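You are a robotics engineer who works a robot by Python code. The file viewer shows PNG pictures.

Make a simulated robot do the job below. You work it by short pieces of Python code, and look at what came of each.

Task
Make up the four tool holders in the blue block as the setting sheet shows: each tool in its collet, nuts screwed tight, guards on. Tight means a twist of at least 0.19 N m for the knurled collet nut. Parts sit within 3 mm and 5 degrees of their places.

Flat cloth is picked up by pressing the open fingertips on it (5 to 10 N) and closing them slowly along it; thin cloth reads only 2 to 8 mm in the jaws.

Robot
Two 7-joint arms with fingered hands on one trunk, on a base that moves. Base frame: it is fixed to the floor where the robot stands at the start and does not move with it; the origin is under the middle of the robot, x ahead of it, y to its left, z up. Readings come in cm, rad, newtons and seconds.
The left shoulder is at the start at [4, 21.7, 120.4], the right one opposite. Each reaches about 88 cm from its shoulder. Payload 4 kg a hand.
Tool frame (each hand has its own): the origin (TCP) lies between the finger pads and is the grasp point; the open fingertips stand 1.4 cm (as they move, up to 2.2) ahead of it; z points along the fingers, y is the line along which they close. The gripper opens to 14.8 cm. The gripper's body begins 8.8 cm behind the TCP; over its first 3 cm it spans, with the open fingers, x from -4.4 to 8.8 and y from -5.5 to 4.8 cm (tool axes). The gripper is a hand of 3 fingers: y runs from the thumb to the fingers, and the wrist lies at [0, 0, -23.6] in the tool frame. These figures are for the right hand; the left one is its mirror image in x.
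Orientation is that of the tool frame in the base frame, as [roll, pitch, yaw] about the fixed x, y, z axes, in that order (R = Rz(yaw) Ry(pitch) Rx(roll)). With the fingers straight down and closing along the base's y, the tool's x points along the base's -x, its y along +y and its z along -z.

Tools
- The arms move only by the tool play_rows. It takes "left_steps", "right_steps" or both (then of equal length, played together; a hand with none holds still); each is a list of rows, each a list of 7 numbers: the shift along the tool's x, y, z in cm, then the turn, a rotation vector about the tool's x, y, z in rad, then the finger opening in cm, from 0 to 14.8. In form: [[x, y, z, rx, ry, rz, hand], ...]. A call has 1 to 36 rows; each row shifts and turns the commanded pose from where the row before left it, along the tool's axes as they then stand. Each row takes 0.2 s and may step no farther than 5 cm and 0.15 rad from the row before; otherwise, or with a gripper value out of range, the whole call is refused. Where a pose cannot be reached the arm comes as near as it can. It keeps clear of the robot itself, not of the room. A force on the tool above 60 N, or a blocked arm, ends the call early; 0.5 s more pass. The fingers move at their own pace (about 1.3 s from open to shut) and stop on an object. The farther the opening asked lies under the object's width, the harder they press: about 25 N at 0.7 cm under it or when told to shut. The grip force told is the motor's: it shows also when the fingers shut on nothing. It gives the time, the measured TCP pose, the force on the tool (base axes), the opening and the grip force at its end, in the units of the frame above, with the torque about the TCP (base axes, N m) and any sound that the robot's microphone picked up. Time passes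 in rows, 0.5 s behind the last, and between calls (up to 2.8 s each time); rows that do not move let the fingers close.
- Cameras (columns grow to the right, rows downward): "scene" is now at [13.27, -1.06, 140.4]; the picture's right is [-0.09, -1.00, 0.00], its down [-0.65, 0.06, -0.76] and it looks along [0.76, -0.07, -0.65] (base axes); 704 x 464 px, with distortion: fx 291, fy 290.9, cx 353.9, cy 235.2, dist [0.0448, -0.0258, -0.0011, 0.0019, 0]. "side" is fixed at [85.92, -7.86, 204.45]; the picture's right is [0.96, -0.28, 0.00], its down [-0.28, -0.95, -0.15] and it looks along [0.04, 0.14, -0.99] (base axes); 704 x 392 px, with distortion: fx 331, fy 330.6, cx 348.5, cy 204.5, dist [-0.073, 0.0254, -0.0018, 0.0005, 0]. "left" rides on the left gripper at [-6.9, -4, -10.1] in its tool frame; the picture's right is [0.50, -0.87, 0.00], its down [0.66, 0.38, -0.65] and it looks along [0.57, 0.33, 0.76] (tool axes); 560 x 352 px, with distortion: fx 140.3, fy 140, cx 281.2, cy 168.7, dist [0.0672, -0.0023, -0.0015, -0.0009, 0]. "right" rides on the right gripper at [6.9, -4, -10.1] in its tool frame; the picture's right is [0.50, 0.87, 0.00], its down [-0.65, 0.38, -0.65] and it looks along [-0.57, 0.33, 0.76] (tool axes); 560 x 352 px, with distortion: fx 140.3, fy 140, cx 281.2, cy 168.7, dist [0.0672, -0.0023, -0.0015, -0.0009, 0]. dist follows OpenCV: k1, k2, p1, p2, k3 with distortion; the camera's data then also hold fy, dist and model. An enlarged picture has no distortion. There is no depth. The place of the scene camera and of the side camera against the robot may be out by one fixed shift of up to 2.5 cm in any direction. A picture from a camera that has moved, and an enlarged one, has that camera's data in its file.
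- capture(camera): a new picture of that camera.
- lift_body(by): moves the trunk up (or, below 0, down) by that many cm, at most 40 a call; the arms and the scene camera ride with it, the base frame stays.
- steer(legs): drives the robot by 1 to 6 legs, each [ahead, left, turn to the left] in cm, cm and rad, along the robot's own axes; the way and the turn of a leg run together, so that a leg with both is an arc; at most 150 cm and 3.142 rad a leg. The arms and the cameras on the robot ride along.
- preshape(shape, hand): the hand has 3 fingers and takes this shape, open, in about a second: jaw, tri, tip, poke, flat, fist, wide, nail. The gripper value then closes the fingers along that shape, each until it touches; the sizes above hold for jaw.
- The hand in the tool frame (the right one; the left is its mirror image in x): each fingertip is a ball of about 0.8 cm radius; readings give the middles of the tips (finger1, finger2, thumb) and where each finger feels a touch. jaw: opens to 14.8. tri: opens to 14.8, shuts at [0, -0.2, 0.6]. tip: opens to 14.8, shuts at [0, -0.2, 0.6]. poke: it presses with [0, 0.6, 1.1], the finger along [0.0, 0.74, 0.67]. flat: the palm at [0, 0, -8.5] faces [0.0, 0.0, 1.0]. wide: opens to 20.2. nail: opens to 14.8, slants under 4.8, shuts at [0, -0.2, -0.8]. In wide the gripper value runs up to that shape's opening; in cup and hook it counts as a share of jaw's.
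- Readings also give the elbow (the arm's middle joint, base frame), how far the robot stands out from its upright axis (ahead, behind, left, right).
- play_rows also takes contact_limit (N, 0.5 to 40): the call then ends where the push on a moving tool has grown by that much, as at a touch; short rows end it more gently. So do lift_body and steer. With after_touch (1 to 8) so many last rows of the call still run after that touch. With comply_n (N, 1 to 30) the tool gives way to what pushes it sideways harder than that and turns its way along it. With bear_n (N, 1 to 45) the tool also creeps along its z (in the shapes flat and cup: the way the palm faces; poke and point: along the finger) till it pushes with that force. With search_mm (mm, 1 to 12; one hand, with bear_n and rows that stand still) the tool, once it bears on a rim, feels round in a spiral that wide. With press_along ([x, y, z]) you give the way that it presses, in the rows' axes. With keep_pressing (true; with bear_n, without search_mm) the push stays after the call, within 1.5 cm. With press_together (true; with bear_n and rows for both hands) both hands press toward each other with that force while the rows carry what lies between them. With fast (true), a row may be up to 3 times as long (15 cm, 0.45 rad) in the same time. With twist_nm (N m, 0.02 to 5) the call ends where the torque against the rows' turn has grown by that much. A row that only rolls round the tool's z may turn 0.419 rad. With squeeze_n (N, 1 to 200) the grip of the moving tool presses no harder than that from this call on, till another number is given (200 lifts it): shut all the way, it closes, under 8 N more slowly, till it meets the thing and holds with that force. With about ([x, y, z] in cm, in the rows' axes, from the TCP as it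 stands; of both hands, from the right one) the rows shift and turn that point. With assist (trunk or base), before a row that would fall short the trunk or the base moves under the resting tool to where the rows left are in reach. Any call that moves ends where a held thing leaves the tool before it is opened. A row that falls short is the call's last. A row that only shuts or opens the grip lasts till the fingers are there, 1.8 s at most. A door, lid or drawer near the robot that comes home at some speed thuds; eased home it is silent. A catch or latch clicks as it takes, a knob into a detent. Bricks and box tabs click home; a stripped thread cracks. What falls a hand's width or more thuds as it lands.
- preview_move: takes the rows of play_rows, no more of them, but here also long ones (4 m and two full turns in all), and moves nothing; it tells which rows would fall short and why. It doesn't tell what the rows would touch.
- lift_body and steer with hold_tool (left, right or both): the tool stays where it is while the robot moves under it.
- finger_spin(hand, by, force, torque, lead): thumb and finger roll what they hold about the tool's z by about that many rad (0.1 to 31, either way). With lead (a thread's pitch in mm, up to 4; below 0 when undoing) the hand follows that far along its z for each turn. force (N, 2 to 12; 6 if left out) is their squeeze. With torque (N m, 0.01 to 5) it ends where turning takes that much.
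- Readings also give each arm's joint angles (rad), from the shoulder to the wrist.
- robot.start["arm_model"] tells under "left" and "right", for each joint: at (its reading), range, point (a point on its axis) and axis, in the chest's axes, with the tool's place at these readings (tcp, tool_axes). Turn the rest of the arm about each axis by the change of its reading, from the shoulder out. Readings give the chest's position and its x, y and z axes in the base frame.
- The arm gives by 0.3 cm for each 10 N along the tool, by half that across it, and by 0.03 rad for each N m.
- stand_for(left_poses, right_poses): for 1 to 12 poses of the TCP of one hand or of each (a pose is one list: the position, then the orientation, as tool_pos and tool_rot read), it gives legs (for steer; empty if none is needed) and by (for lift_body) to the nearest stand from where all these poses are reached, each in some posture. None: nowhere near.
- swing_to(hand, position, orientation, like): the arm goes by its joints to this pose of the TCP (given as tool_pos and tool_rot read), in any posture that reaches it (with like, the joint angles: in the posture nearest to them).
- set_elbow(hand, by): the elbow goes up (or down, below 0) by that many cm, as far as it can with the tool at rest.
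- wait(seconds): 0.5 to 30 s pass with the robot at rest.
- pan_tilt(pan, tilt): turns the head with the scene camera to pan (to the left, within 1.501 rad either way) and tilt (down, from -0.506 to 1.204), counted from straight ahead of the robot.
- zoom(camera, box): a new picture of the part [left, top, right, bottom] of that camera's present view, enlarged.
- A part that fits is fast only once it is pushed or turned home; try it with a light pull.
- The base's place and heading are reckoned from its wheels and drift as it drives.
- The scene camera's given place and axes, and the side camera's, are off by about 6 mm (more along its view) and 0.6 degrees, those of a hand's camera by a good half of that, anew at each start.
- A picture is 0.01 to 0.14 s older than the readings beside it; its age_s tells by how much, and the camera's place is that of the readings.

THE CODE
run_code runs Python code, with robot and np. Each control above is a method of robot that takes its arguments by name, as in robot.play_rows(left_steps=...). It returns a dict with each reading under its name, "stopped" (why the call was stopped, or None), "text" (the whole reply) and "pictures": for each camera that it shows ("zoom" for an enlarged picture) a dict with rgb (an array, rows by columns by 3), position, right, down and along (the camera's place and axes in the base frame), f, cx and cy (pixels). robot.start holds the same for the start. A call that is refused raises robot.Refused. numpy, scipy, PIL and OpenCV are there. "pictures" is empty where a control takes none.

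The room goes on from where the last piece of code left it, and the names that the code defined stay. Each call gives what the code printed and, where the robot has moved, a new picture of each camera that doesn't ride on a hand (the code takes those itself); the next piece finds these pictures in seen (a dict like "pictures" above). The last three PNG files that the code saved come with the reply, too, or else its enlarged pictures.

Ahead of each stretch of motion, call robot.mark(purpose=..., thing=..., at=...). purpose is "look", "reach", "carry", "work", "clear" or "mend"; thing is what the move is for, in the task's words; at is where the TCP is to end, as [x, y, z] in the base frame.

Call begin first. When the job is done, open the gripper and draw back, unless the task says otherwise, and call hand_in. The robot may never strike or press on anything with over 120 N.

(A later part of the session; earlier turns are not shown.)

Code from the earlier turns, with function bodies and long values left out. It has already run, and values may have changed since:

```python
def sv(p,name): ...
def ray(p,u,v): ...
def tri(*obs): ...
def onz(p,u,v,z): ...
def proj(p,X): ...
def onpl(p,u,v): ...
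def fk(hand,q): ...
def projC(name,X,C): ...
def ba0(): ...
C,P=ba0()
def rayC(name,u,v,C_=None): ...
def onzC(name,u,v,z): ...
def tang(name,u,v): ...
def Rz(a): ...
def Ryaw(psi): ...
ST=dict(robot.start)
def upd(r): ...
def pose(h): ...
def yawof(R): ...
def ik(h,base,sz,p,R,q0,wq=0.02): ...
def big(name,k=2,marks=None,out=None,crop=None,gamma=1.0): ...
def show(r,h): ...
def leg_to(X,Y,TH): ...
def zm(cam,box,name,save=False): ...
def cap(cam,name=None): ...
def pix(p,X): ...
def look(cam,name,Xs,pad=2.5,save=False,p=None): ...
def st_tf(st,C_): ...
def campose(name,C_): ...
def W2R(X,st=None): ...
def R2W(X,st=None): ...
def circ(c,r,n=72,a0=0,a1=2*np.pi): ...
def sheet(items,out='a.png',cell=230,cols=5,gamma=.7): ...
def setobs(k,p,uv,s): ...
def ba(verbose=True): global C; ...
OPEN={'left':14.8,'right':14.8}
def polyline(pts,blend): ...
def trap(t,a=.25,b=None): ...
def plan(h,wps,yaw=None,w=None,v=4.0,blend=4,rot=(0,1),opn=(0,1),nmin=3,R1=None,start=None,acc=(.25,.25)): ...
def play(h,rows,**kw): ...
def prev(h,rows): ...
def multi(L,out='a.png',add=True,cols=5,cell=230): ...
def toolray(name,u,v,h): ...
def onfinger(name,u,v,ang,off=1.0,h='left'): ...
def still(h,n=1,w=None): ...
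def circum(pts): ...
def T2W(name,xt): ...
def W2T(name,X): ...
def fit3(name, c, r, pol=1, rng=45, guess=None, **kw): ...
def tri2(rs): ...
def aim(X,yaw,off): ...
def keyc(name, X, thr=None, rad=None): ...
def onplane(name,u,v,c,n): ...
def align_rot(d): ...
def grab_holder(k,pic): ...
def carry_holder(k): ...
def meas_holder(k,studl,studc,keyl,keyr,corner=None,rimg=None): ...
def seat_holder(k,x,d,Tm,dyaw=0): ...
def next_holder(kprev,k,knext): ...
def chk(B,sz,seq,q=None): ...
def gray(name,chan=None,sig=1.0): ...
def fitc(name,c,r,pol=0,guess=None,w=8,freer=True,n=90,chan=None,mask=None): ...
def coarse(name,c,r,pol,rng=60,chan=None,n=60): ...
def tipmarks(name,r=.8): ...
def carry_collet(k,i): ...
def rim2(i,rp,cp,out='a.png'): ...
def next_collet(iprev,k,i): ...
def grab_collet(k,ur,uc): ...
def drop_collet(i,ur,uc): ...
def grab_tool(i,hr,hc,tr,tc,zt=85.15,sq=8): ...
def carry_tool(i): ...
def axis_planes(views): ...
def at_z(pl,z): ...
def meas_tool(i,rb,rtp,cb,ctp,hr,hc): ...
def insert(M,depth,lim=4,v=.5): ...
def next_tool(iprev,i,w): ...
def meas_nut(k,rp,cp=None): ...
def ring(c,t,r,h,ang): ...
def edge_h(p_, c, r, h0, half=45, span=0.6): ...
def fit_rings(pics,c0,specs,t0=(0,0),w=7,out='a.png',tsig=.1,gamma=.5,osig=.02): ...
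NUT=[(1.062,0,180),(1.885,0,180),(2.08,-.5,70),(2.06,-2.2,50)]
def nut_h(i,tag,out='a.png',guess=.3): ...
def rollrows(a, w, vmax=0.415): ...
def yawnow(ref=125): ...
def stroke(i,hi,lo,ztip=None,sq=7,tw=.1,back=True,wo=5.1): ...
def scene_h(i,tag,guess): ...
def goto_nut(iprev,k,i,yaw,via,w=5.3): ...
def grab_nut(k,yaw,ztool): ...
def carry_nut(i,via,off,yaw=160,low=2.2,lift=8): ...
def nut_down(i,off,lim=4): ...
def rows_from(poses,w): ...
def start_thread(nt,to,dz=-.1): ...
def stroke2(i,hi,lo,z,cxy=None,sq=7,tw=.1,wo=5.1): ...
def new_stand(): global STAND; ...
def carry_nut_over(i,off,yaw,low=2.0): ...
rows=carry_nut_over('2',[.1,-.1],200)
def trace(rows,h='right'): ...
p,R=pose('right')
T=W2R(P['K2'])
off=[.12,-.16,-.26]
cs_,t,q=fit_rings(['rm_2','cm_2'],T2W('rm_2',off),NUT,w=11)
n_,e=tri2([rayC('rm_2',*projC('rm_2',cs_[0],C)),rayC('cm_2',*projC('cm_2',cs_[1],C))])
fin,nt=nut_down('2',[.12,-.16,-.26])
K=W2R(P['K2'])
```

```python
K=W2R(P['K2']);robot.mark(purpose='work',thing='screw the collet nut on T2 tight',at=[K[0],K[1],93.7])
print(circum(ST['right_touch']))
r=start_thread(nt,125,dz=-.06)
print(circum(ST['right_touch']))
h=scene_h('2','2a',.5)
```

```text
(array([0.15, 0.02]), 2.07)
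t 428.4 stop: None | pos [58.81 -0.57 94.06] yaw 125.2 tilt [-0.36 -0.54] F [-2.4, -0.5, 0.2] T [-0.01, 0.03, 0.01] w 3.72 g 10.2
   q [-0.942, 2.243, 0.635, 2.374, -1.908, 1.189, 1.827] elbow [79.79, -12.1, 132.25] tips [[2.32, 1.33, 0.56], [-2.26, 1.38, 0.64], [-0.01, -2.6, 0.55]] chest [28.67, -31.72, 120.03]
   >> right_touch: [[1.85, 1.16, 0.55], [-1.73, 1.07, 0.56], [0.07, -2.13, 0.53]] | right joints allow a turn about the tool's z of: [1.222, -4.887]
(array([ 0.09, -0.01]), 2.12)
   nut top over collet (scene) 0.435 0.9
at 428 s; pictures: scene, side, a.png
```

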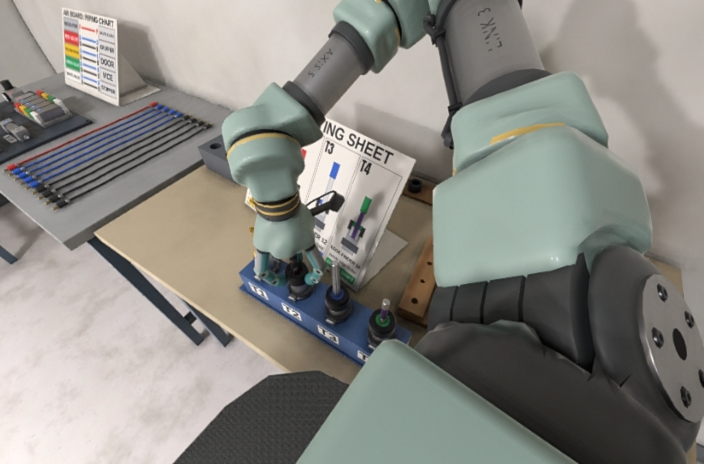

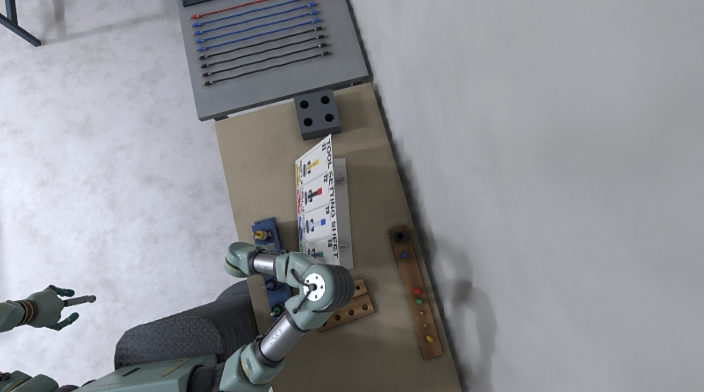

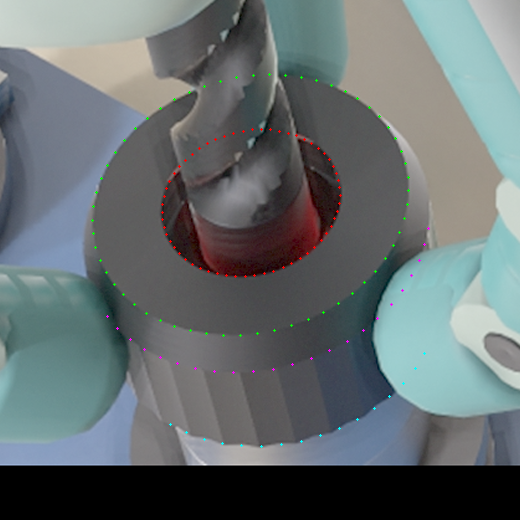

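```python
tot2=75
for z in(93.75,93.65):
    r=stroke2('2',365,125,z);tot2+=240
    print(circum(ST['right_touch']))
    h=scene_h('2','2b',.35)
    if r['stopped'] or ST['right_elbow'][2]<120: break
```

```text
t 436.1 stop: None | pos [58.94 -0.65 93.52] yaw 125.1 tilt [0.3  0.14] F [-2.8, -0.2, -0.6] T [-0.03, 0.06, 0.05] w 3.83 g 7.2
   q [-0.958, 2.243, 0.635, 2.382, -1.95, 1.194, 1.857] elbow [79.87, -12.0, 132.22] tips [[2.27, 1.38, 0.58], [-2.29, 1.27, 0.5], [-0.03, -2.56, 0.63]] chest [28.66, -31.7, 120.06]
   >> right_touch: [[1.84, 1.15, 0.59], [-1.73, 1.12, 0.62], [-0.03, -2.05, 0.47]] | right joints allow a turn about the tool's z of: [1.222, -4.887]
(array([0.06, 0.04]), 2.09)
   nut top over collet (scene) 0.51 0.87
t 443.5 stop: None | pos [58.94 -0.72 93.7 ] yaw 125.0 tilt [ 0.25 -0.1 ] F [-2.3, -0.5, 0.6] T [-0.02, 0.02, 0.01] w 3.77 g 7.2
   q [-0.951, 2.232, 0.649, 2.382, -1.937, 1.215, 1.84] elbow [80.13, -12.07, 131.86] tips [[2.27, 1.38, 0.58], [-2.35, 1.42, 0.57], [-0.03, -2.56, 0.63]] chest [28.61, -31.73, 119.89]
   >> right_touch: [[1.84, 1.03, 0.61], [-1.74, 1.01, 0.51], [0.0, -1.99, 0.64]] | right joints allow a turn about the tool's z of: [1.222, -4.887]
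(array([0.06, 0.05]), 2.04)
   nut top over collet (scene) 0.327 0.84
at 444 s; pictures: scene, side, a.png
```

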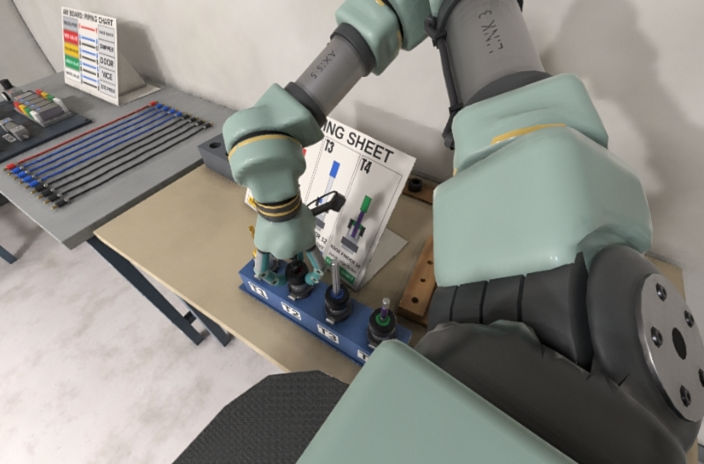

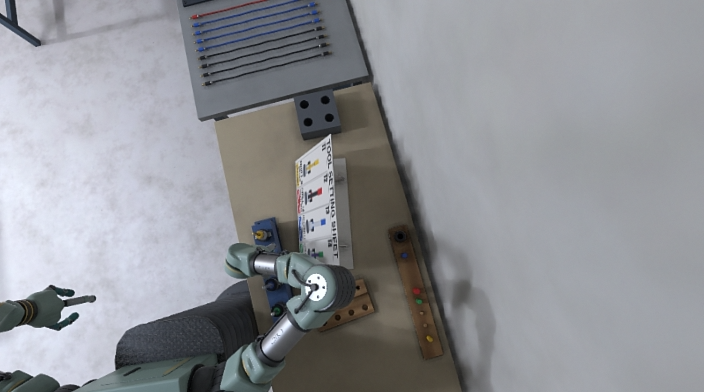

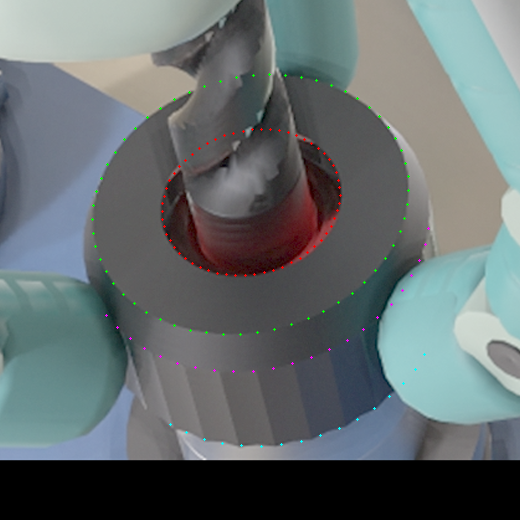

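```python
for z in(93.6,93.5,93.4,93.35,93.3):
    r=stroke2('2',365,125,z)
    y=yawnow(245);tot2+=365-y
    h=scene_h('2','2b',max(0,.55-tot2/360*.15));print('tot',tot2)
    if r['stopped'] or ST['right_elbow'][2]<120: break
```

```text
t 451.3 stop: None | pos [59.04 -0.75 93.53] yaw 125.1 tilt [ 0.09 -0.07] F [-0.4, 0.4, 0.3] T [-0.01, -0.03, 0.06] w 3.73 g 6.9
   q [-0.962, 2.234, 0.646, 2.382, -1.946, 1.204, 1.847] elbow [80.11, -12.17, 131.82] tips [[2.27, 1.38, 0.58], [-2.25, 1.24, 0.62], [0.01, -2.7, 0.6]] chest [28.56, -31.76, 120.13]
   >> right_touch: [[1.85, 1.08, 0.63], [-1.77, 1.01, 0.57], [-0.04, -2.13, 0.55]] | right joints allow a turn about the tool's z of: [1.222, -4.887]
   nut top over collet (scene) 0.241 0.83
tot 794.8893228169711
t 459.0 stop: None | pos [59.06 -0.74 93.58] yaw 124.7 tilt [-0.14  0.25] F [-2.0, -2.8, -0.3] T [-0.05, 0.02, 0.04] w 3.71 g 7.1
   q [-0.972, 2.22, 0.661, 2.384, -1.96, 1.216, 1.848] elbow [80.54, -12.37, 131.44] tips [[2.16, 1.45, 0.52], [-2.29, 1.39, 0.71], [-0.02, -2.62, 0.6]] chest [28.53, -31.91, 120.19]
   >> right_touch: [[1.72, 1.07, 0.61], [-1.86, 1.14, 0.64], [-0.06, -2.09, 0.6]] | right joints allow a turn about the tool's z of: [1.222, -4.887]
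   nut top over collet (scene) 0.132 0.85
tot 1035.1798349386484
t 466.8 stop: None | pos [58.97 -0.65 93.36] yaw 125.3 tilt [-0.09  0.07] F [-1.6, 1.8, -0.2] T [0.0, 0.02, 0.05] w 3.81 g 7.0
   q [-0.967, 2.227, 0.654, 2.384, -1.955, 1.21, 1.843] elbow [80.49, -12.24, 131.59] tips [[2.43, 1.36, 0.53], [-2.29, 1.36, 0.66], [-0.02, -2.62, 0.6]] chest [28.65, -31.67, 119.94]
   >> right_touch: [[1.93, 1.15, 0.48], [-1.72, 1.11, 0.55], [0.05, -2.0, 0.65]] | right joints allow a turn about the tool's z of: [1.222, -4.887]
   nut top over collet (scene) 0.051 0.79
tot 1274.89727041708
t 474.3 stop: stopped in row 26 (right hand): the torque grew by the amount asked; the commanded pose is now the measured one | pos [59.07 -0.73 93.43] yaw 127.4 tilt [ 0.06 -0.02] F [-0.8, 1.0, -0.6] T [0.03, 0.02, 0.12] w 3.87 g 7.5
   q [-0.96, 2.234, 0.644, 2.384, -1.95, 1.203, 1.808] elbow [80.26, -11.91, 131.69] tips [[2.18, 1.26, 0.48], [-2.28, 1.43, 0.44], [-0.02, -2.62, 0.6]] chest [28.63, -31.71, 120.05]
   >> right_touch: [[1.75, 0.98, 0.54], [-1.88, 0.99, 0.53], [-0.03, -2.11, 0.54]] | right joints allow a turn about the tool's z of: [1.222, -4.887] | stopped in row 26 (right hand): the torque grew by the amount asked; the commanded pose is now the measured one
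   nut top over collet (scene) -0.06 0.72
tot 1512.494779031813
at 474 s; pictures: scene, side, a.png
```

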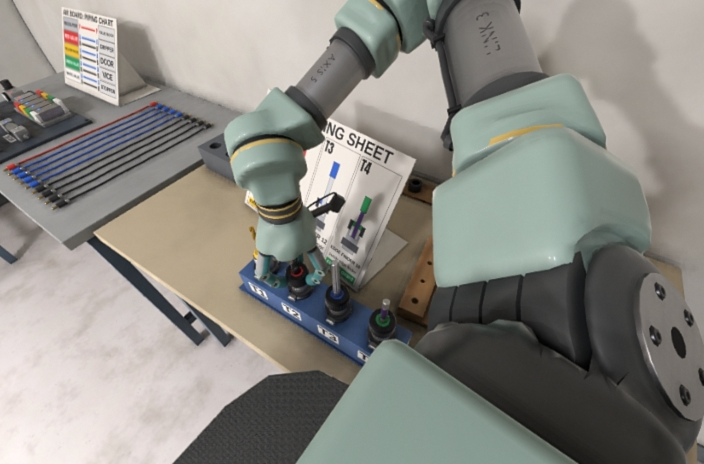

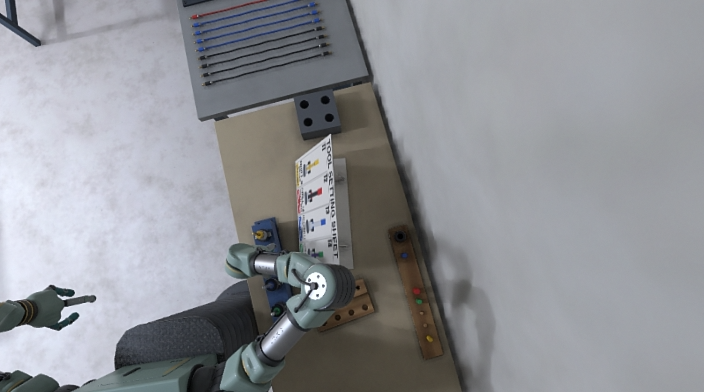

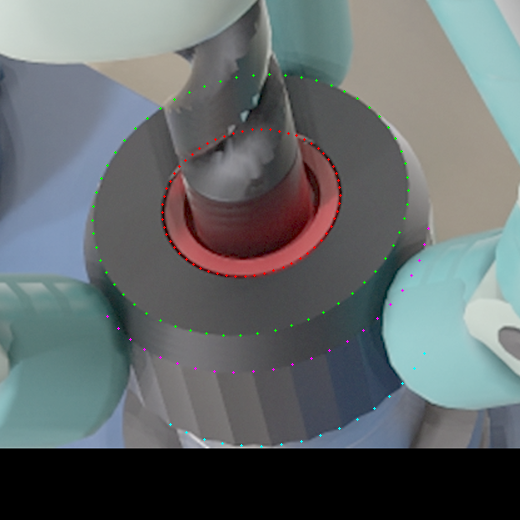

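```python
r=play('right',still('right',2,0)+[[0,0,0,0,0,.06,0]]*10,squeeze_n=22,twist_nm=.24)
print(ST['right_torque'],ST['right_touch'])
```

```text
t 477.8 stop: stopped in row 10 (right hand): the torque grew by the amount asked; the commanded pose is now the measured one | pos [59.04 -0.68 93.39] yaw 107.9 tilt [ 0.14 -0.14] F [-0.1, 2.2, -0.7] T [-0.02, -0.05, 0.38] w 3.8 g 22.6
   q [-0.958, 2.239, 0.642, 2.384, -1.946, 1.203, 2.152] elbow [79.94, -12.18, 131.59] tips [[2.29, 1.21, 0.59], [-2.16, 1.35, 0.5], [0.08, -2.48, 0.48]] chest [28.72, -31.76, 119.94]
   >> right_touch: [[1.87, 1.01, 0.57], [-1.83, 1.04, 0.43], [0.07, -2.06, 0.49]] | right joints allow a turn about the tool's z of: [0.873, -5.236] | stopped in row 10 (right hand): the torque grew by the amount asked; the commanded pose is now the measured one
[-0.02, -0.05, 0.38] [[1.87, 1.01, 0.57], [-1.83, 1.04, 0.43], [0.07, -2.06, 0.49]]
at 478 s; pictures: scene, side
```

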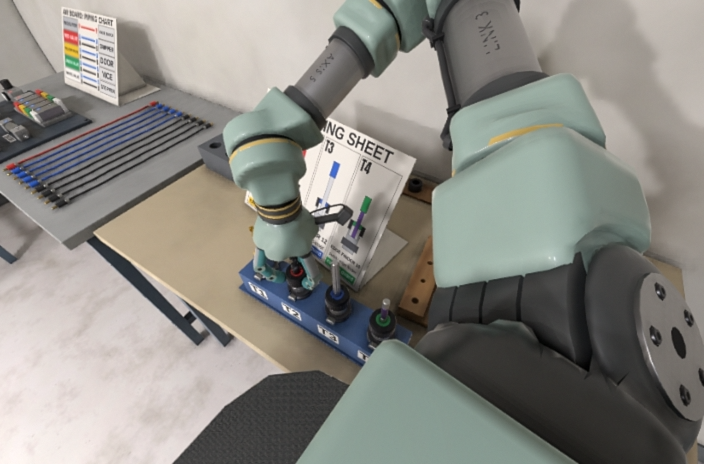

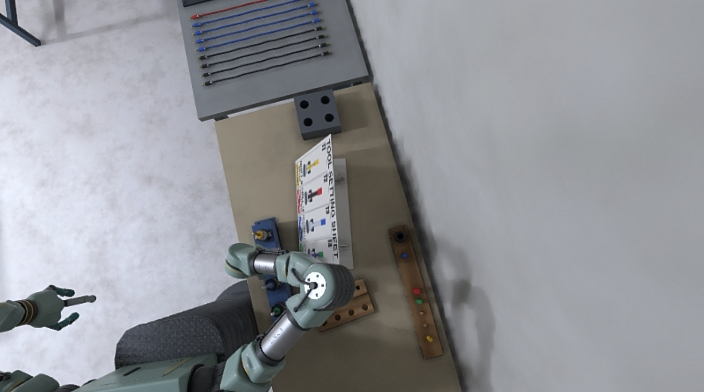

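```python
n=W2R(P['nutA']);print(n,P['nutA'],W2R(P['K1']))
look('side','sa_A',[n],6,True);look('scene','ca_A',[n],5,True)
sheet([('sa_A','',[projC('sa_A',ring(P['nutA'],(0,0),r_,0,np.linspace(0,6.28,60)),C) for r_ in(1.06,2.0)]),('ca_A','',[projC('ca_A',ring(P['nutA'],(0,0),r_,0,np.linspace(0,6.28,60)),C) for r_ in(1.06,2.0)])],'a.png',cell=520,gamma=.6)
p,R=pose('right');tg=aim([n[0],n[1],n[2]+3.7],33,[0,-.05,0])
OPEN['right']=5.3
a=np.array([p[0],p[1],105.5]);b=np.array([p[0]+6,p[1]-1,112.5]);c=np.array([tg[0]-4,tg[1]-1,112.5])
rowsA=plan('right',[a,b,c,[tg[0]-.5,tg[1],95],tg],yaw=33,rot=(.3,.85),v=4.3,blend=[3,5,9,4],acc=(.3,.35))
OPEN['right']=0
print(len(rowsA));t=prev('right',rowsA);print(np.round(np.array([x[0] if isinstance(x,tuple) else x for x in trace(rowsA)]),1) if True else '')
```

```text
[105.75998461  -4.78808105  83.124537  ] [106.59837153  -6.3349412   83.124537  ] [59.1187322   7.66836745 93.68259041]
28
preview(28 rows): every row is in reach
right fingertips at the last pose, as now bent (base frame): [[103.1, -5.4, 86.4], [106.8, -2.9, 86.4], [107.0, -7.3, 86.4]]
[[ 59.   -0.7  93.6 108. ]
 [ 59.   -0.7  94.4 108. ]
 [ 59.   -0.7  95.7 108. ]
 [ 59.   -0.7  97.5 108. ]
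 [ 59.   -0.7  99.8 108. ]
 [ 59.   -0.7 102.6 108. ]
 [ 59.7  -0.8 105.8 108. ]
 [ 61.9  -1.2 108.9 108. ]
 [ 65.2  -1.6 111.5 108. ]
 [ 69.3  -2.1 112.5 105. ]
 [ 73.5  -2.6 112.5 101. ]
 [ 77.8  -3.1 112.5  95. ]
 [ 82.   -3.6 112.5  89. ]
 [ 86.3  -4.  112.5  83. ]
 [ 90.5  -4.5 112.5  77. ]
 [ 94.8  -5.  112.4  71. ]
 [ 98.8  -5.3 111.1  65. ]
 [101.8  -5.4 108.1  59. ]
 [103.4  -5.3 104.3  53. ]
 [104.1  -5.1 100.7  47. ]
 [104.7  -4.9  97.5  41. ]
 [105.1  -4.8  94.7  36. ]
 [105.4  -4.8  92.3  34. ]
 [105.5  -4.7  90.3  33. ]
 [105.6  -4.7  88.8  33. ]
 [105.7  -4.7  87.7  33. ]
 [105.7  -4.7  87.   33. ]
 [105.7  -4.7  86.8  33. ]]
at 478 s; pictures: scene, side, sa_A.png, ca_A.png, a.png
```

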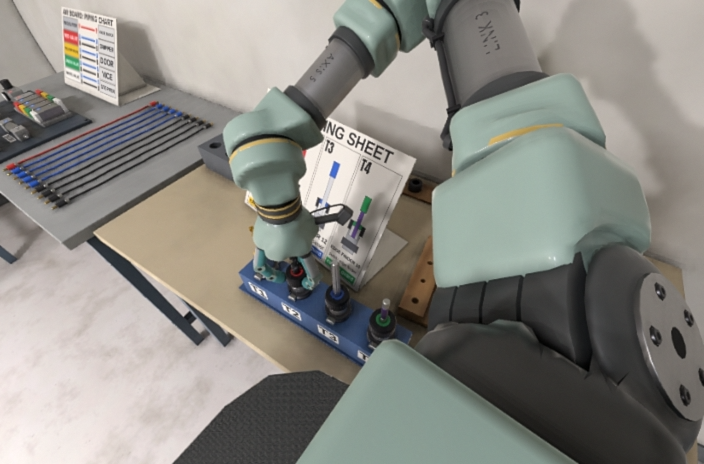

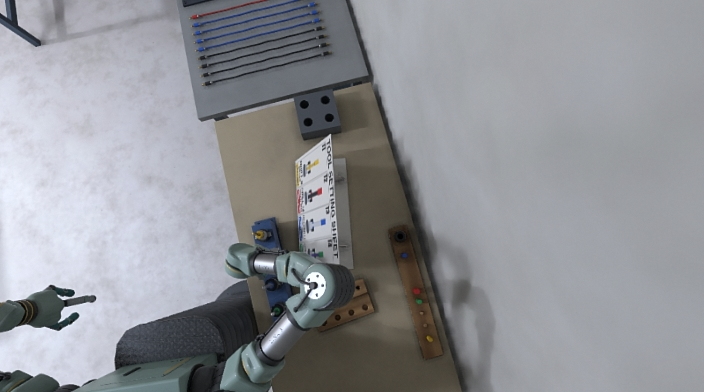

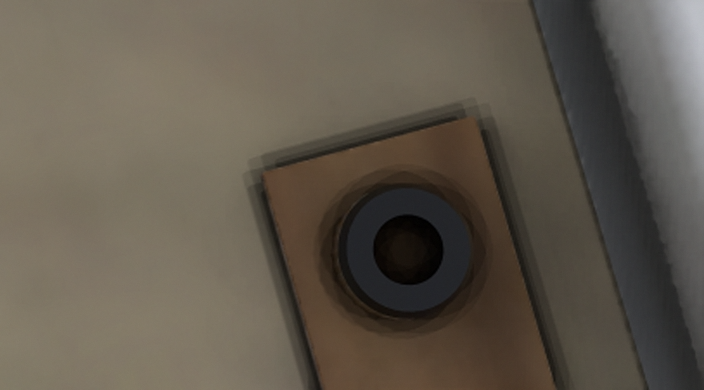

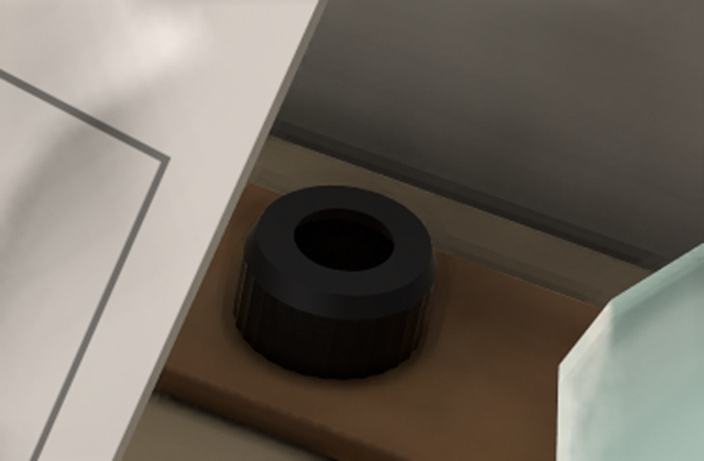

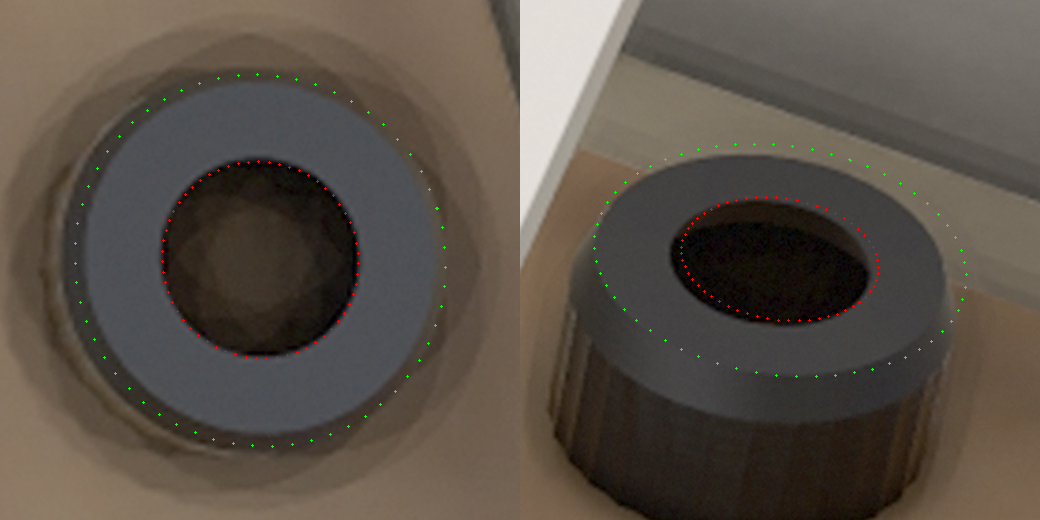

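```python
p,R=pose('right')
robot.mark(purpose='clear',thing='collet nut on T2',at=[p[0],p[1],105.5])
play('right',still('right',1,5.3))
p,R=pose('right');n=W2R(P['nutA']);tg=aim([n[0],n[1],n[2]+3.7],33,[0,-.05,0])
a=np.array([p[0],p[1],105.5]);b=np.array([p[0]+6,p[1]-1,112.5]);c=np.array([tg[0]-4,tg[1]-1,112.5])
rowsA=plan('right',[a,b,c,[tg[0]-.5,tg[1],95],tg],yaw=33,rot=(.3,.85),v=4.3,blend=[3,5,9,4],acc=(.3,.35))
assert 'every row is in reach' in prev('right',rowsA)
robot.mark(purpose='reach',thing='collet nut for T1',at=[tg[0],tg[1],n[2]])
play('right',rowsA,contact_limit=None) if False else play('right',rowsA)
look('right','rn_nutA',[n],3.5,True);look('scene','cn_nutA',[n],5,True)
```

```text
t 478.9 stop: None | pos [59.04 -0.71 93.38] yaw 107.3 tilt [ 0.19 -0.12] F [-0.5, 0.3, -0.2] T [-0.03, -0.02, 0.0] w 5.35 g 0.2
   q [-0.96, 2.239, 0.644, 2.382, -1.944, 1.203, 2.161] elbow [79.94, -12.18, 131.59] tips [[2.98, 1.64, 0.61], [-2.99, 1.7, 0.57], [-0.08, -3.41, 0.61]] chest [28.72, -31.79, 119.93]
   >> right joints allow a turn about the tool's z of: [0.873, -5.236]
preview(28 rows): every row is in reach
right fingertips at the last pose, as now bent (base frame): [[102.3, -4.9, 86.2], [107.3, -1.6, 86.4], [107.6, -7.5, 86.2]]
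t 485.9 stop: None | pos [105.62  -4.57  86.85] yaw 33.2 tilt [ 0.03 -0.16] F [0.4, 0.4, 0.0] T [-0.05, 0.01, -0.03] w 5.41 g 0.0
   q [-1.131, 1.946, 0.14, 0.84, -0.981, 1.199, 1.381] elbow [85.72, -19.96, 123.16] tips [[2.98, 1.64, 0.61], [-2.99, 1.7, 0.57], [-0.08, -3.41, 0.61]] chest [28.79, -31.79, 119.85]
   >> right joints allow a turn about the tool's z of: [1.745, -4.363]
at 486 s; pictures: scene, side, rn_nutA.png, cn_nutA.png
```

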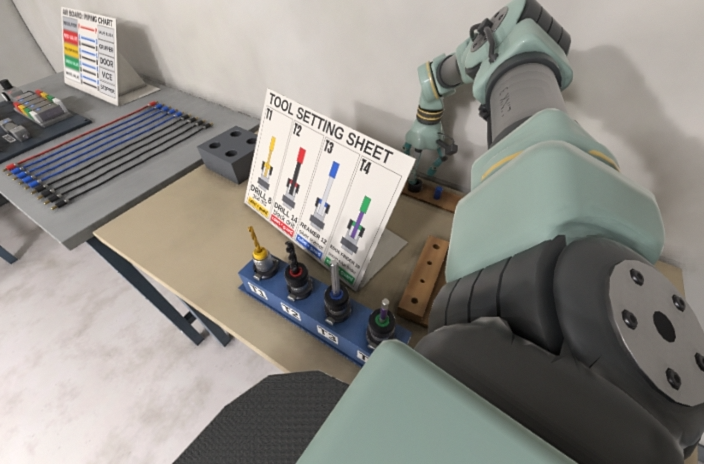

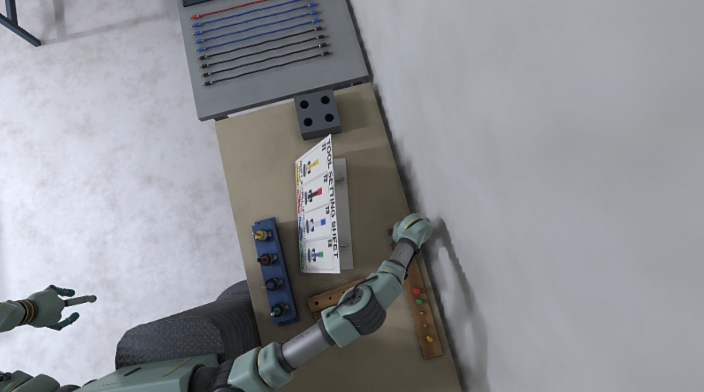

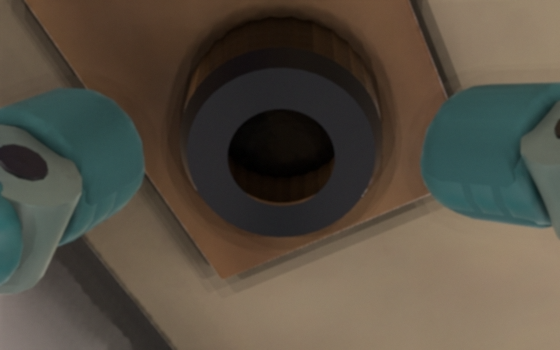

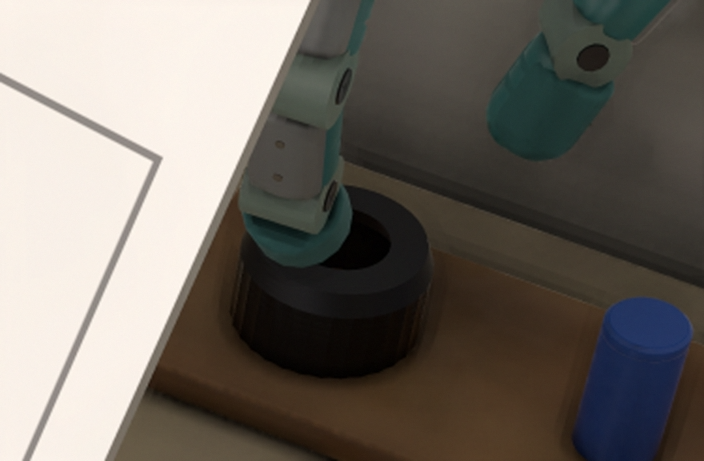

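```python
grab_nut('nutA',33,-.35)
LONG=True
rows=carry_nut_over('1',[.1,-.1],200)
print(len(rows));t=prev('right',rows);print(np.round(trace(rows),1))
LONG=False
```

```text
hand 3-D [-0.15 -0.06  0.1 ] 0.91
t 486.9 stop: None | pos [105.61  -4.67  86.13] yaw 33.2 tilt [ 0.08 -0.12] F [0.0, -0.2, 0.4] T [-0.03, -0.01, -0.01] w 5.41 g 0.1
   q [-1.166, 1.991, 0.03, 0.834, -0.796, 1.136, 1.333] elbow [85.0, -18.7, 123.5] tips [[2.98, 1.64, 0.61], [-2.99, 1.7, 0.57], [-0.08, -3.41, 0.61]] chest [28.94, -31.77, 120.17]
   >> right hand out of reach, approached as far as the arm can: row 2 (row 2: joint 1 at its end (1 is at the shoulder); short by 1.3 cm and 0.0 rad) | right joints allow a turn about the tool's z of: [1.745, -4.363]
(array([0.01, 0.04]), 2.1)
held [ 0.18 -0.16  2.53] [-9.1  0.3] 0.77
28
preview(28 rows): every row is in reach
right fingertips at the last pose, as now bent (base frame): [[62.6, 7.0, 102.8], [56.9, 4.9, 102.9], [58.0, 10.7, 102.8]]
[[ 105.6   -4.7   86.3   33. ]
 [ 105.6   -4.7   87.    33. ]
 [ 105.6   -4.7   88.1   33. ]
 [ 105.6   -4.7   89.6   34. ]
 [ 105.6   -4.7   91.6   36. ]
 [ 105.4   -4.7   94.    39. ]
 [ 104.9   -4.7   96.7   45. ]
 [ 104.    -4.7   99.9   52. ]
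 [ 103.1   -4.7  103.4   60. ]
 [ 101.8   -4.6  106.8   69. ]
 [  99.7   -4.2  109.8   77. ]
 [  96.7   -3.5  111.7   85. ]
 [  93.3   -2.5  112.4   94. ]
 [  89.7   -1.5  112.5  102. ]
 [  86.2   -0.4  112.5  111. ]
 [  82.7    0.6  112.5  119. ]
 [  79.2    1.6  112.5  128. ]
 [  75.7    2.7  112.3  136. ]
 [  72.2    3.7  111.8  145. ]
 [  68.9    4.7  110.9  153. ]
 [  65.9    5.5  109.7  162. ]
 [  63.4    6.3  108.7  170. ]
 [  61.3    6.9  107.8  179. ]
 [  59.8    7.3  106.6 -174. ]
 [  59.2    7.5  105.3 -168. ]
 [  59.1    7.5  104.2 -163. ]
 [  59.1    7.5  103.5 -161. ]
 [  59.1    7.5  103.3 -160. ]]
at 487 s; pictures: scene, side, a.png, b.png
```

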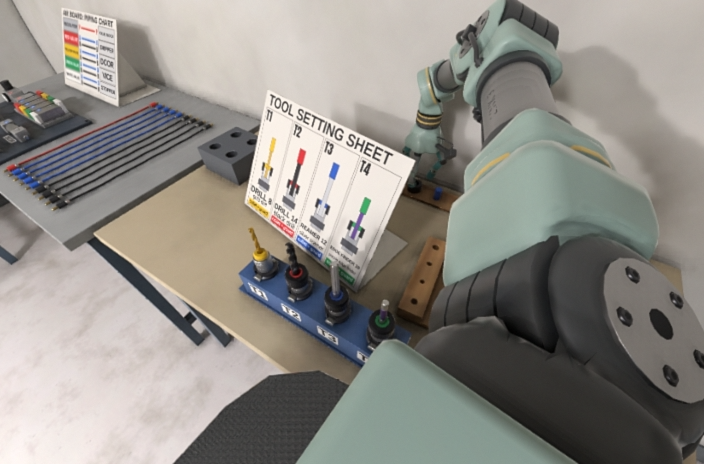

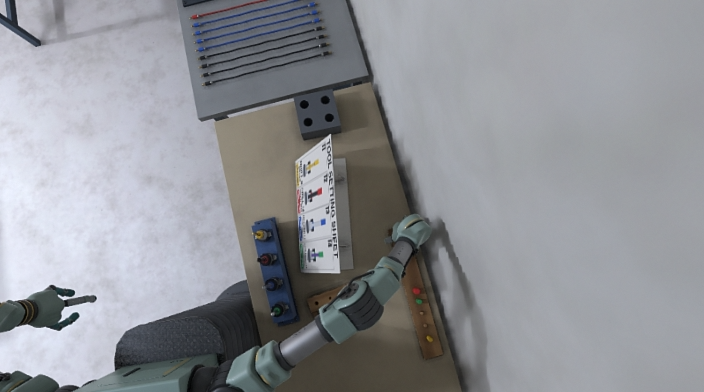

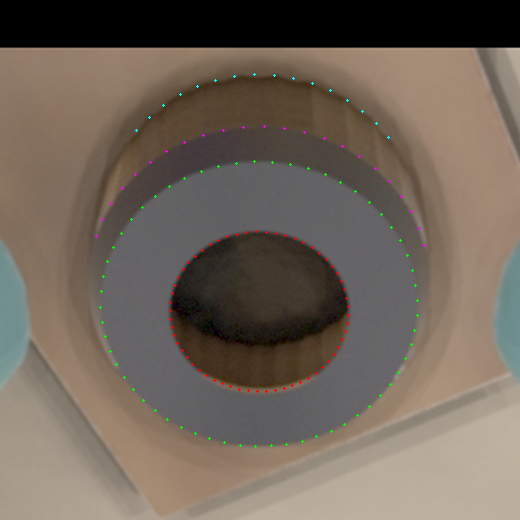

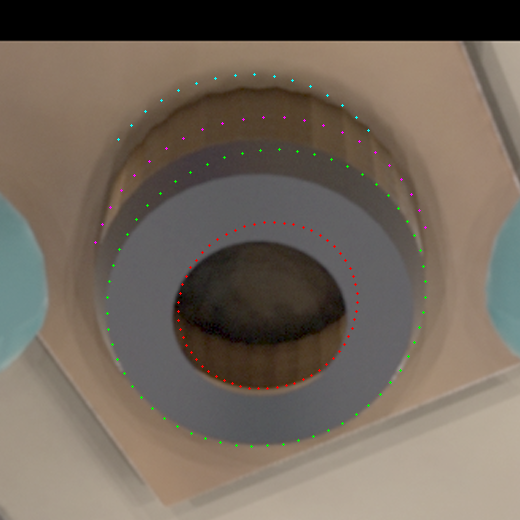

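```python
OPEN['right']=5.3
print([ (j['at'],j['range']) for j in robot.start['arm_model']['right']['joints']] if 'joints' in robot.start['arm_model']['right'] else robot.start['arm_model']['right'])
cs_,t,q=fit_rings(['rn2_nutA'],P['nutA'],NUT,w=14,out='a.png',tsig=.005);x=cs_[0];print(np.round(x-P['nutA'],2),q)
xh=onzC('rn2_nutA',*projC('rn2_nutA',x,C),(x[2]+P['nutA'][2])/2);c=W2R(xh);tg=aim([c[0],c[1],c[2]-.35],33,[0,-.05,0]);print(tg)
rows=plan('right',[tg],yaw=33,v=1.4,nmin=4)
print(robot.preview_move(right_steps=rows)['text'])
```

```text
{'at': [2.44678, 1.14406, -2.04535, 1.86942, -1.95494, 2.24729, 1.45281], 'range': [[-1.15192, 2.96706], [-0.40143, 2.56563], [-2.56563, 2.56563], [0.03491, 2.51327], [-2.86234, 2.86234], [-2.86234, 2.86234], [-3.00197, 3.00197]], 'point': [[3.59, -14.61, 0.1], [3.59, -21.62, 0.1], [6.48, -31.6, 3.6], [15.84, -53.76, 12.75], [24.05, -50.54, 15.95], [38.26, -38.83, 20.18], [38.29, -38.83, 14.68]], 'axis': [[0.0, -1.0, 0.0003], [0.7704, -0.0002, -0.6376], [0.2639, -0.9102, 0.3191], [-0.42, 0.1894, 0.8875], [0.7522, 0.6197, 0.2238], [0.1049, 0.86, -0.4994], [0.0058, 0.0002, -1.0]], 'slides': [False, False, False, False, False, False, False], 'tcp': [38.4, -38.83, -3.39], 'tool_axes': [[-1.0, 0.0002, -0.0058], [0.0002, 1.0, 0.0002], [0.0058, 0.0002, -1.0]]}
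[ 0.09  0.21 -0.02] 0.9225806451612903
[105.81902338  -4.53472058  82.76700136]
right hand would fall short: row 1, 2, 3, 4 (row 1: joint 1 at its end (1 is at the shoulder); short by 0.4 cm and 0.0 rad; another posture of the arm reaches the last pose; with assist the robot looks for a place from which the rows are in reach)
right fingertips at the last pose, as now bent (base frame): [[102.4, -4.8, 82.2], [107.5, -1.5, 82.3], [107.7, -7.4, 82.1]]
at 487 s; pictures: scene, side, a.png
```

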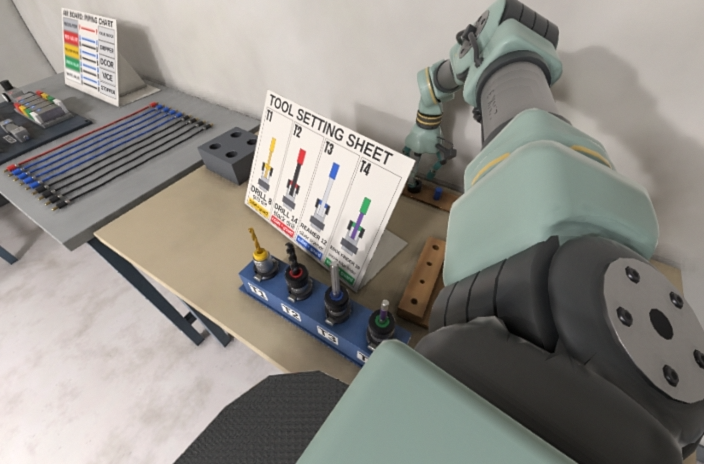

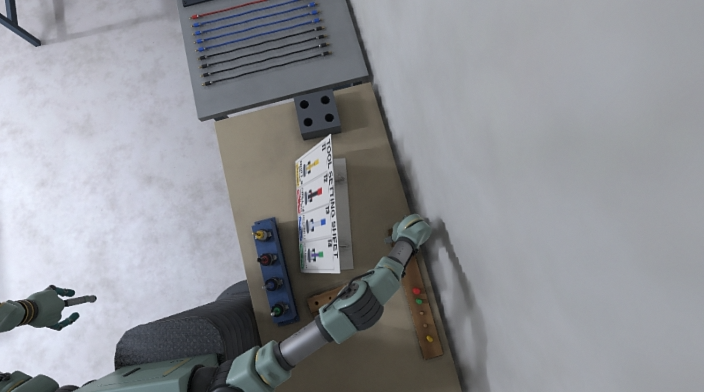

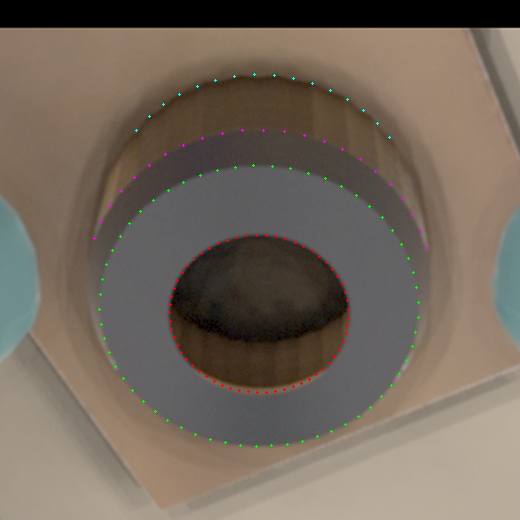

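```python
p,R=pose('right');robot.mark(purpose='reach',thing='collet nut for T1',at=[p[0],p[1],82.8])
r=robot.lift_body(by=float(82.8-p[2]),contact_limit=8);show(r,'right')
p,R=pose('right');look('right','rn3_A',[W2R(P['nutA'])],3.3,True)
cs_,t,q=fit_rings(['rn3_A'],P['nutA'],NUT,w=14,out='a.png',tsig=.005);print(np.round(W2T('rn3_A',cs_[0]),2),q)
```

```text
t 489.7 stop: None | pos [105.56  -4.67  82.71] yaw 33.2 tilt [ 0.03 -0.16] F [0.1, 0.2, 0.5] T [0.0, 0.02, 0.0] w 5.41 g 0.1
   q [-1.147, 2.0, -0.005, 0.84, -0.773, 1.134, 1.325] elbow [84.82, -18.43, 120.27] tips [[2.98, 1.64, 0.61], [-2.99, 1.7, 0.57], [-0.08, -3.41, 0.61]] chest [28.74, -31.86, 116.47]
[-0.18 -0.18 -0.43] 0.94
at 490 s; pictures: scene, side, rn3_A.png, a.png
```

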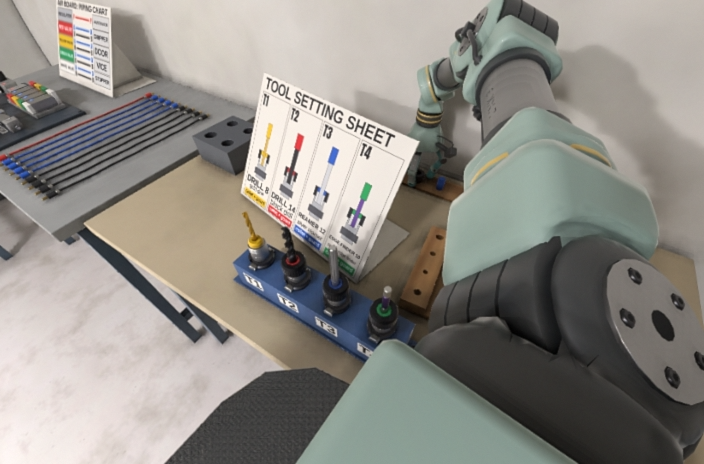

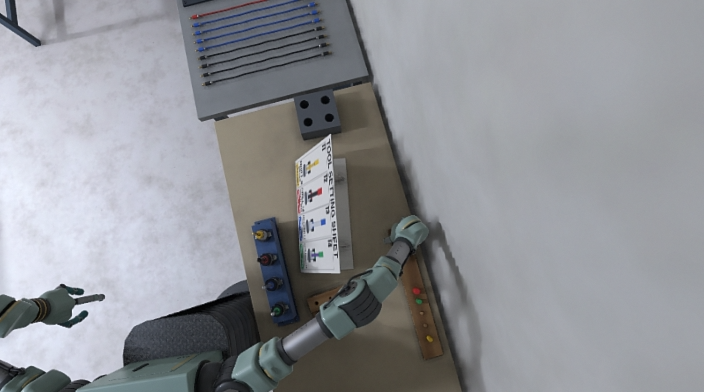

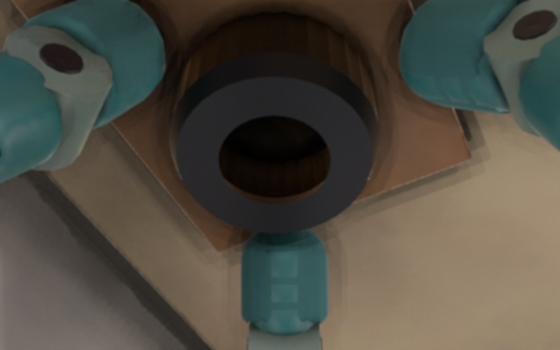

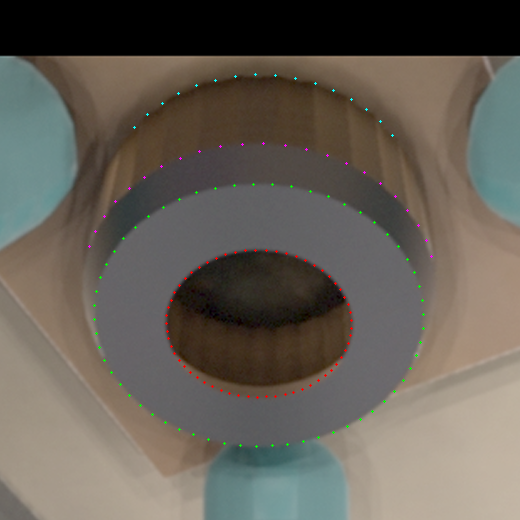

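```python
play('right',still('right',1,0),squeeze_n=10)
print(circum(ST['right_touch']));look('right','rn2_nutA',[W2R(P['nutA'])],3.3)
cs_,t,q=fit_rings(['rn2_nutA'],P['nutA'],NUT,w=12,out='b.png');offA=W2T('rn2_nutA',cs_[0]);print('held',np.round(offA,2),np.round(np.degrees(t),1),round(q,2))
LONG=True
rows=carry_nut_over('1',[.1,-.1],200)
print(len(rows));t=prev('right',rows);print(np.round(trace(rows),1))
LONG=False
```

```text
t 491.3 stop: None | pos [105.6   -4.65  82.7 ] yaw 33.2 tilt [ 0.03 -0.16] F [-0.6, 0.3, 0.1] T [-0.01, -0.04, -0.01] w 3.78 g 7.4
   q [-1.152, 2.0, -0.002, 0.836, -0.771, 1.136, 1.323] elbow [85.17, -18.59, 119.86] tips [[2.15, 1.2, 0.53], [-2.47, 1.36, 0.53], [0.01, -2.65, 0.56]] chest [28.74, -31.86, 116.47]
   >> right_touch: [[1.6, 0.92, 0.51], [-2.02, 1.19, 0.52], [-0.08, -1.97, 0.53]] | right joints allow a turn about the tool's z of: [1.745, -4.363]
(array([-0.28,  0.08]), 2.06)
held [-0.22 -0.02 -0.48] [0.1 0.1] 0.92
28
preview(28 rows): every row is in reach
right fingertips at the last pose, as now bent (base frame): [[61.5, 7.2, 102.9], [57.2, 5.4, 102.9], [58.2, 10.0, 102.8]]
[[ 105.6   -4.6   82.9   33. ]
 [ 105.6   -4.6   83.6   33. ]
 [ 105.6   -4.6   84.7   33. ]
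 [ 105.6   -4.6   86.3   34. ]
 [ 105.6   -4.7   88.4   36. ]
 [ 105.4   -4.6   90.9   39. ]
 [ 104.9   -4.6   93.8   45. ]
 [ 104.1   -4.6   97.1   52. ]
 [ 103.3   -4.6  100.8   60. ]
 [ 102.4   -4.6  104.5   69. ]
 [ 100.9   -4.4  108.    77. ]
 [  98.3   -3.9  110.8   85. ]
 [  94.9   -3.   112.2   94. ]
 [  91.3   -1.9  112.5  102. ]
 [  87.6   -0.8  112.5  111. ]
 [  83.9    0.2  112.5  119. ]
 [  80.3    1.3  112.5  128. ]
 [  76.6    2.4  112.4  136. ]
 [  73.     3.5  111.9  145. ]
 [  69.4    4.5  111.   153. ]
 [  66.3    5.4  109.9  162. ]
 [  63.7    6.2  108.8  170. ]
 [  61.5    6.8  107.8  179. ]
 [  59.9    7.3  106.7 -174. ]
 [  59.2    7.5  105.3 -168. ]
 [  59.1    7.5  104.2 -163. ]
 [  59.1    7.5  103.5 -161. ]
 [  59.1    7.5  103.3 -160. ]]
at 491 s; pictures: scene, side, b.png
```

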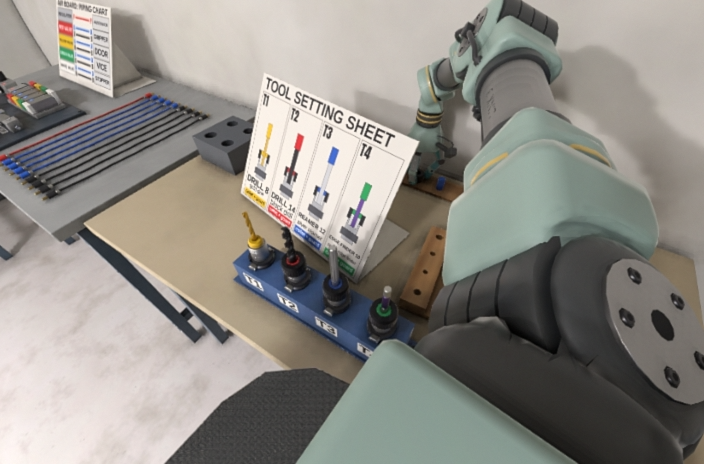

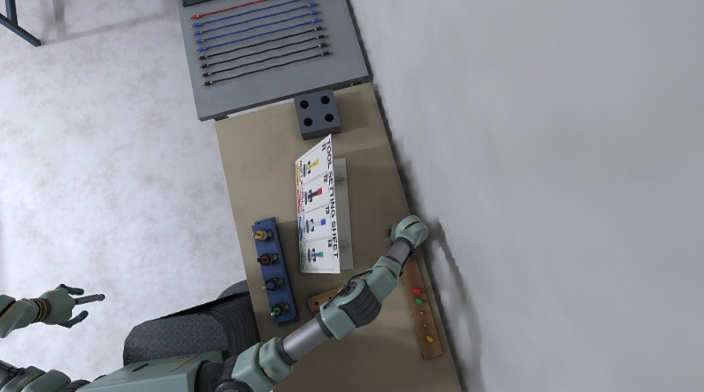

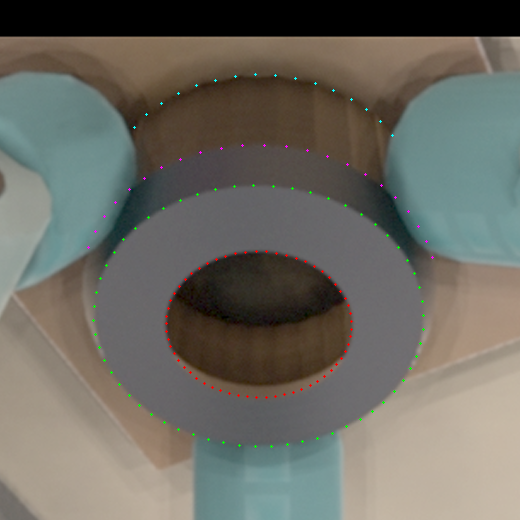

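```python
LONG=True
rows=carry_nut_over('1',[-.2,-.02],200)
LONG=False
assert 'every row is in reach' in prev('right',rows)
r=play('right',rows)
p,R=pose('right');T=W2R(P['K1'])
look('right','rm_1',[T,p+[0,0,1]],2.6,True);look('scene','cm_1',[T+[0,0,.5],p+[0,0,1]],3.3,True)
cs_,t,q=fit_rings(['rm_1','cm_1'],T2W('rm_1',offA),NUT,w=11)
print([np.round(c,2) for c in cs_],np.degrees(t),q,P['K1'])
rr=plan('right',[[p[0],p[1],93.5]],R1=R,v=1.7);prev('right',rr)
```

```text
preview(28 rows): every row is in reach
right fingertips at the last pose, as now bent (base frame): [[61.7, 7.3, 102.9], [57.5, 5.6, 102.9], [58.5, 10.2, 102.8]]
t 498.4 stop: None | pos [ 59.34   7.71 103.44] yaw -160.0 tilt [-0.04  0.45] F [0.0, 0.6, -0.4] T [-0.03, -0.01, 0.01] w 3.76 g 9.6
   q [-0.677, 2.396, 0.663, 2.025, -1.459, 1.356, 0.051] elbow [75.87, -13.09, 136.67] tips [[2.1, 1.32, 0.54], [-2.44, 1.47, 0.55], [0.04, -2.49, 0.58]] chest [28.7, -31.72, 116.53]
   >> right_touch: [[1.59, 0.97, 0.53], [-2.03, 1.15, 0.61], [-0.1, -2.01, 0.61]] | right joints allow a turn about the tool's z of: [2.967, -2.967]
[array([ 60.36,   7.09, 103.7 ]), array([ 60.18,   6.79, 103.75])] [ 0.13436952 -0.03482583] 0.8169642857142857 [60.23090444  7.10483301 93.68259041]
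preview(8 rows): every row is in reach
right fingertips at the last pose, as now bent (base frame): [[61.8, 7.3, 93.0], [57.6, 5.5, 92.9], [58.5, 10.1, 92.9]]
at 498 s; pictures: scene, side, rm_1.png, cm_1.png, a.png
```

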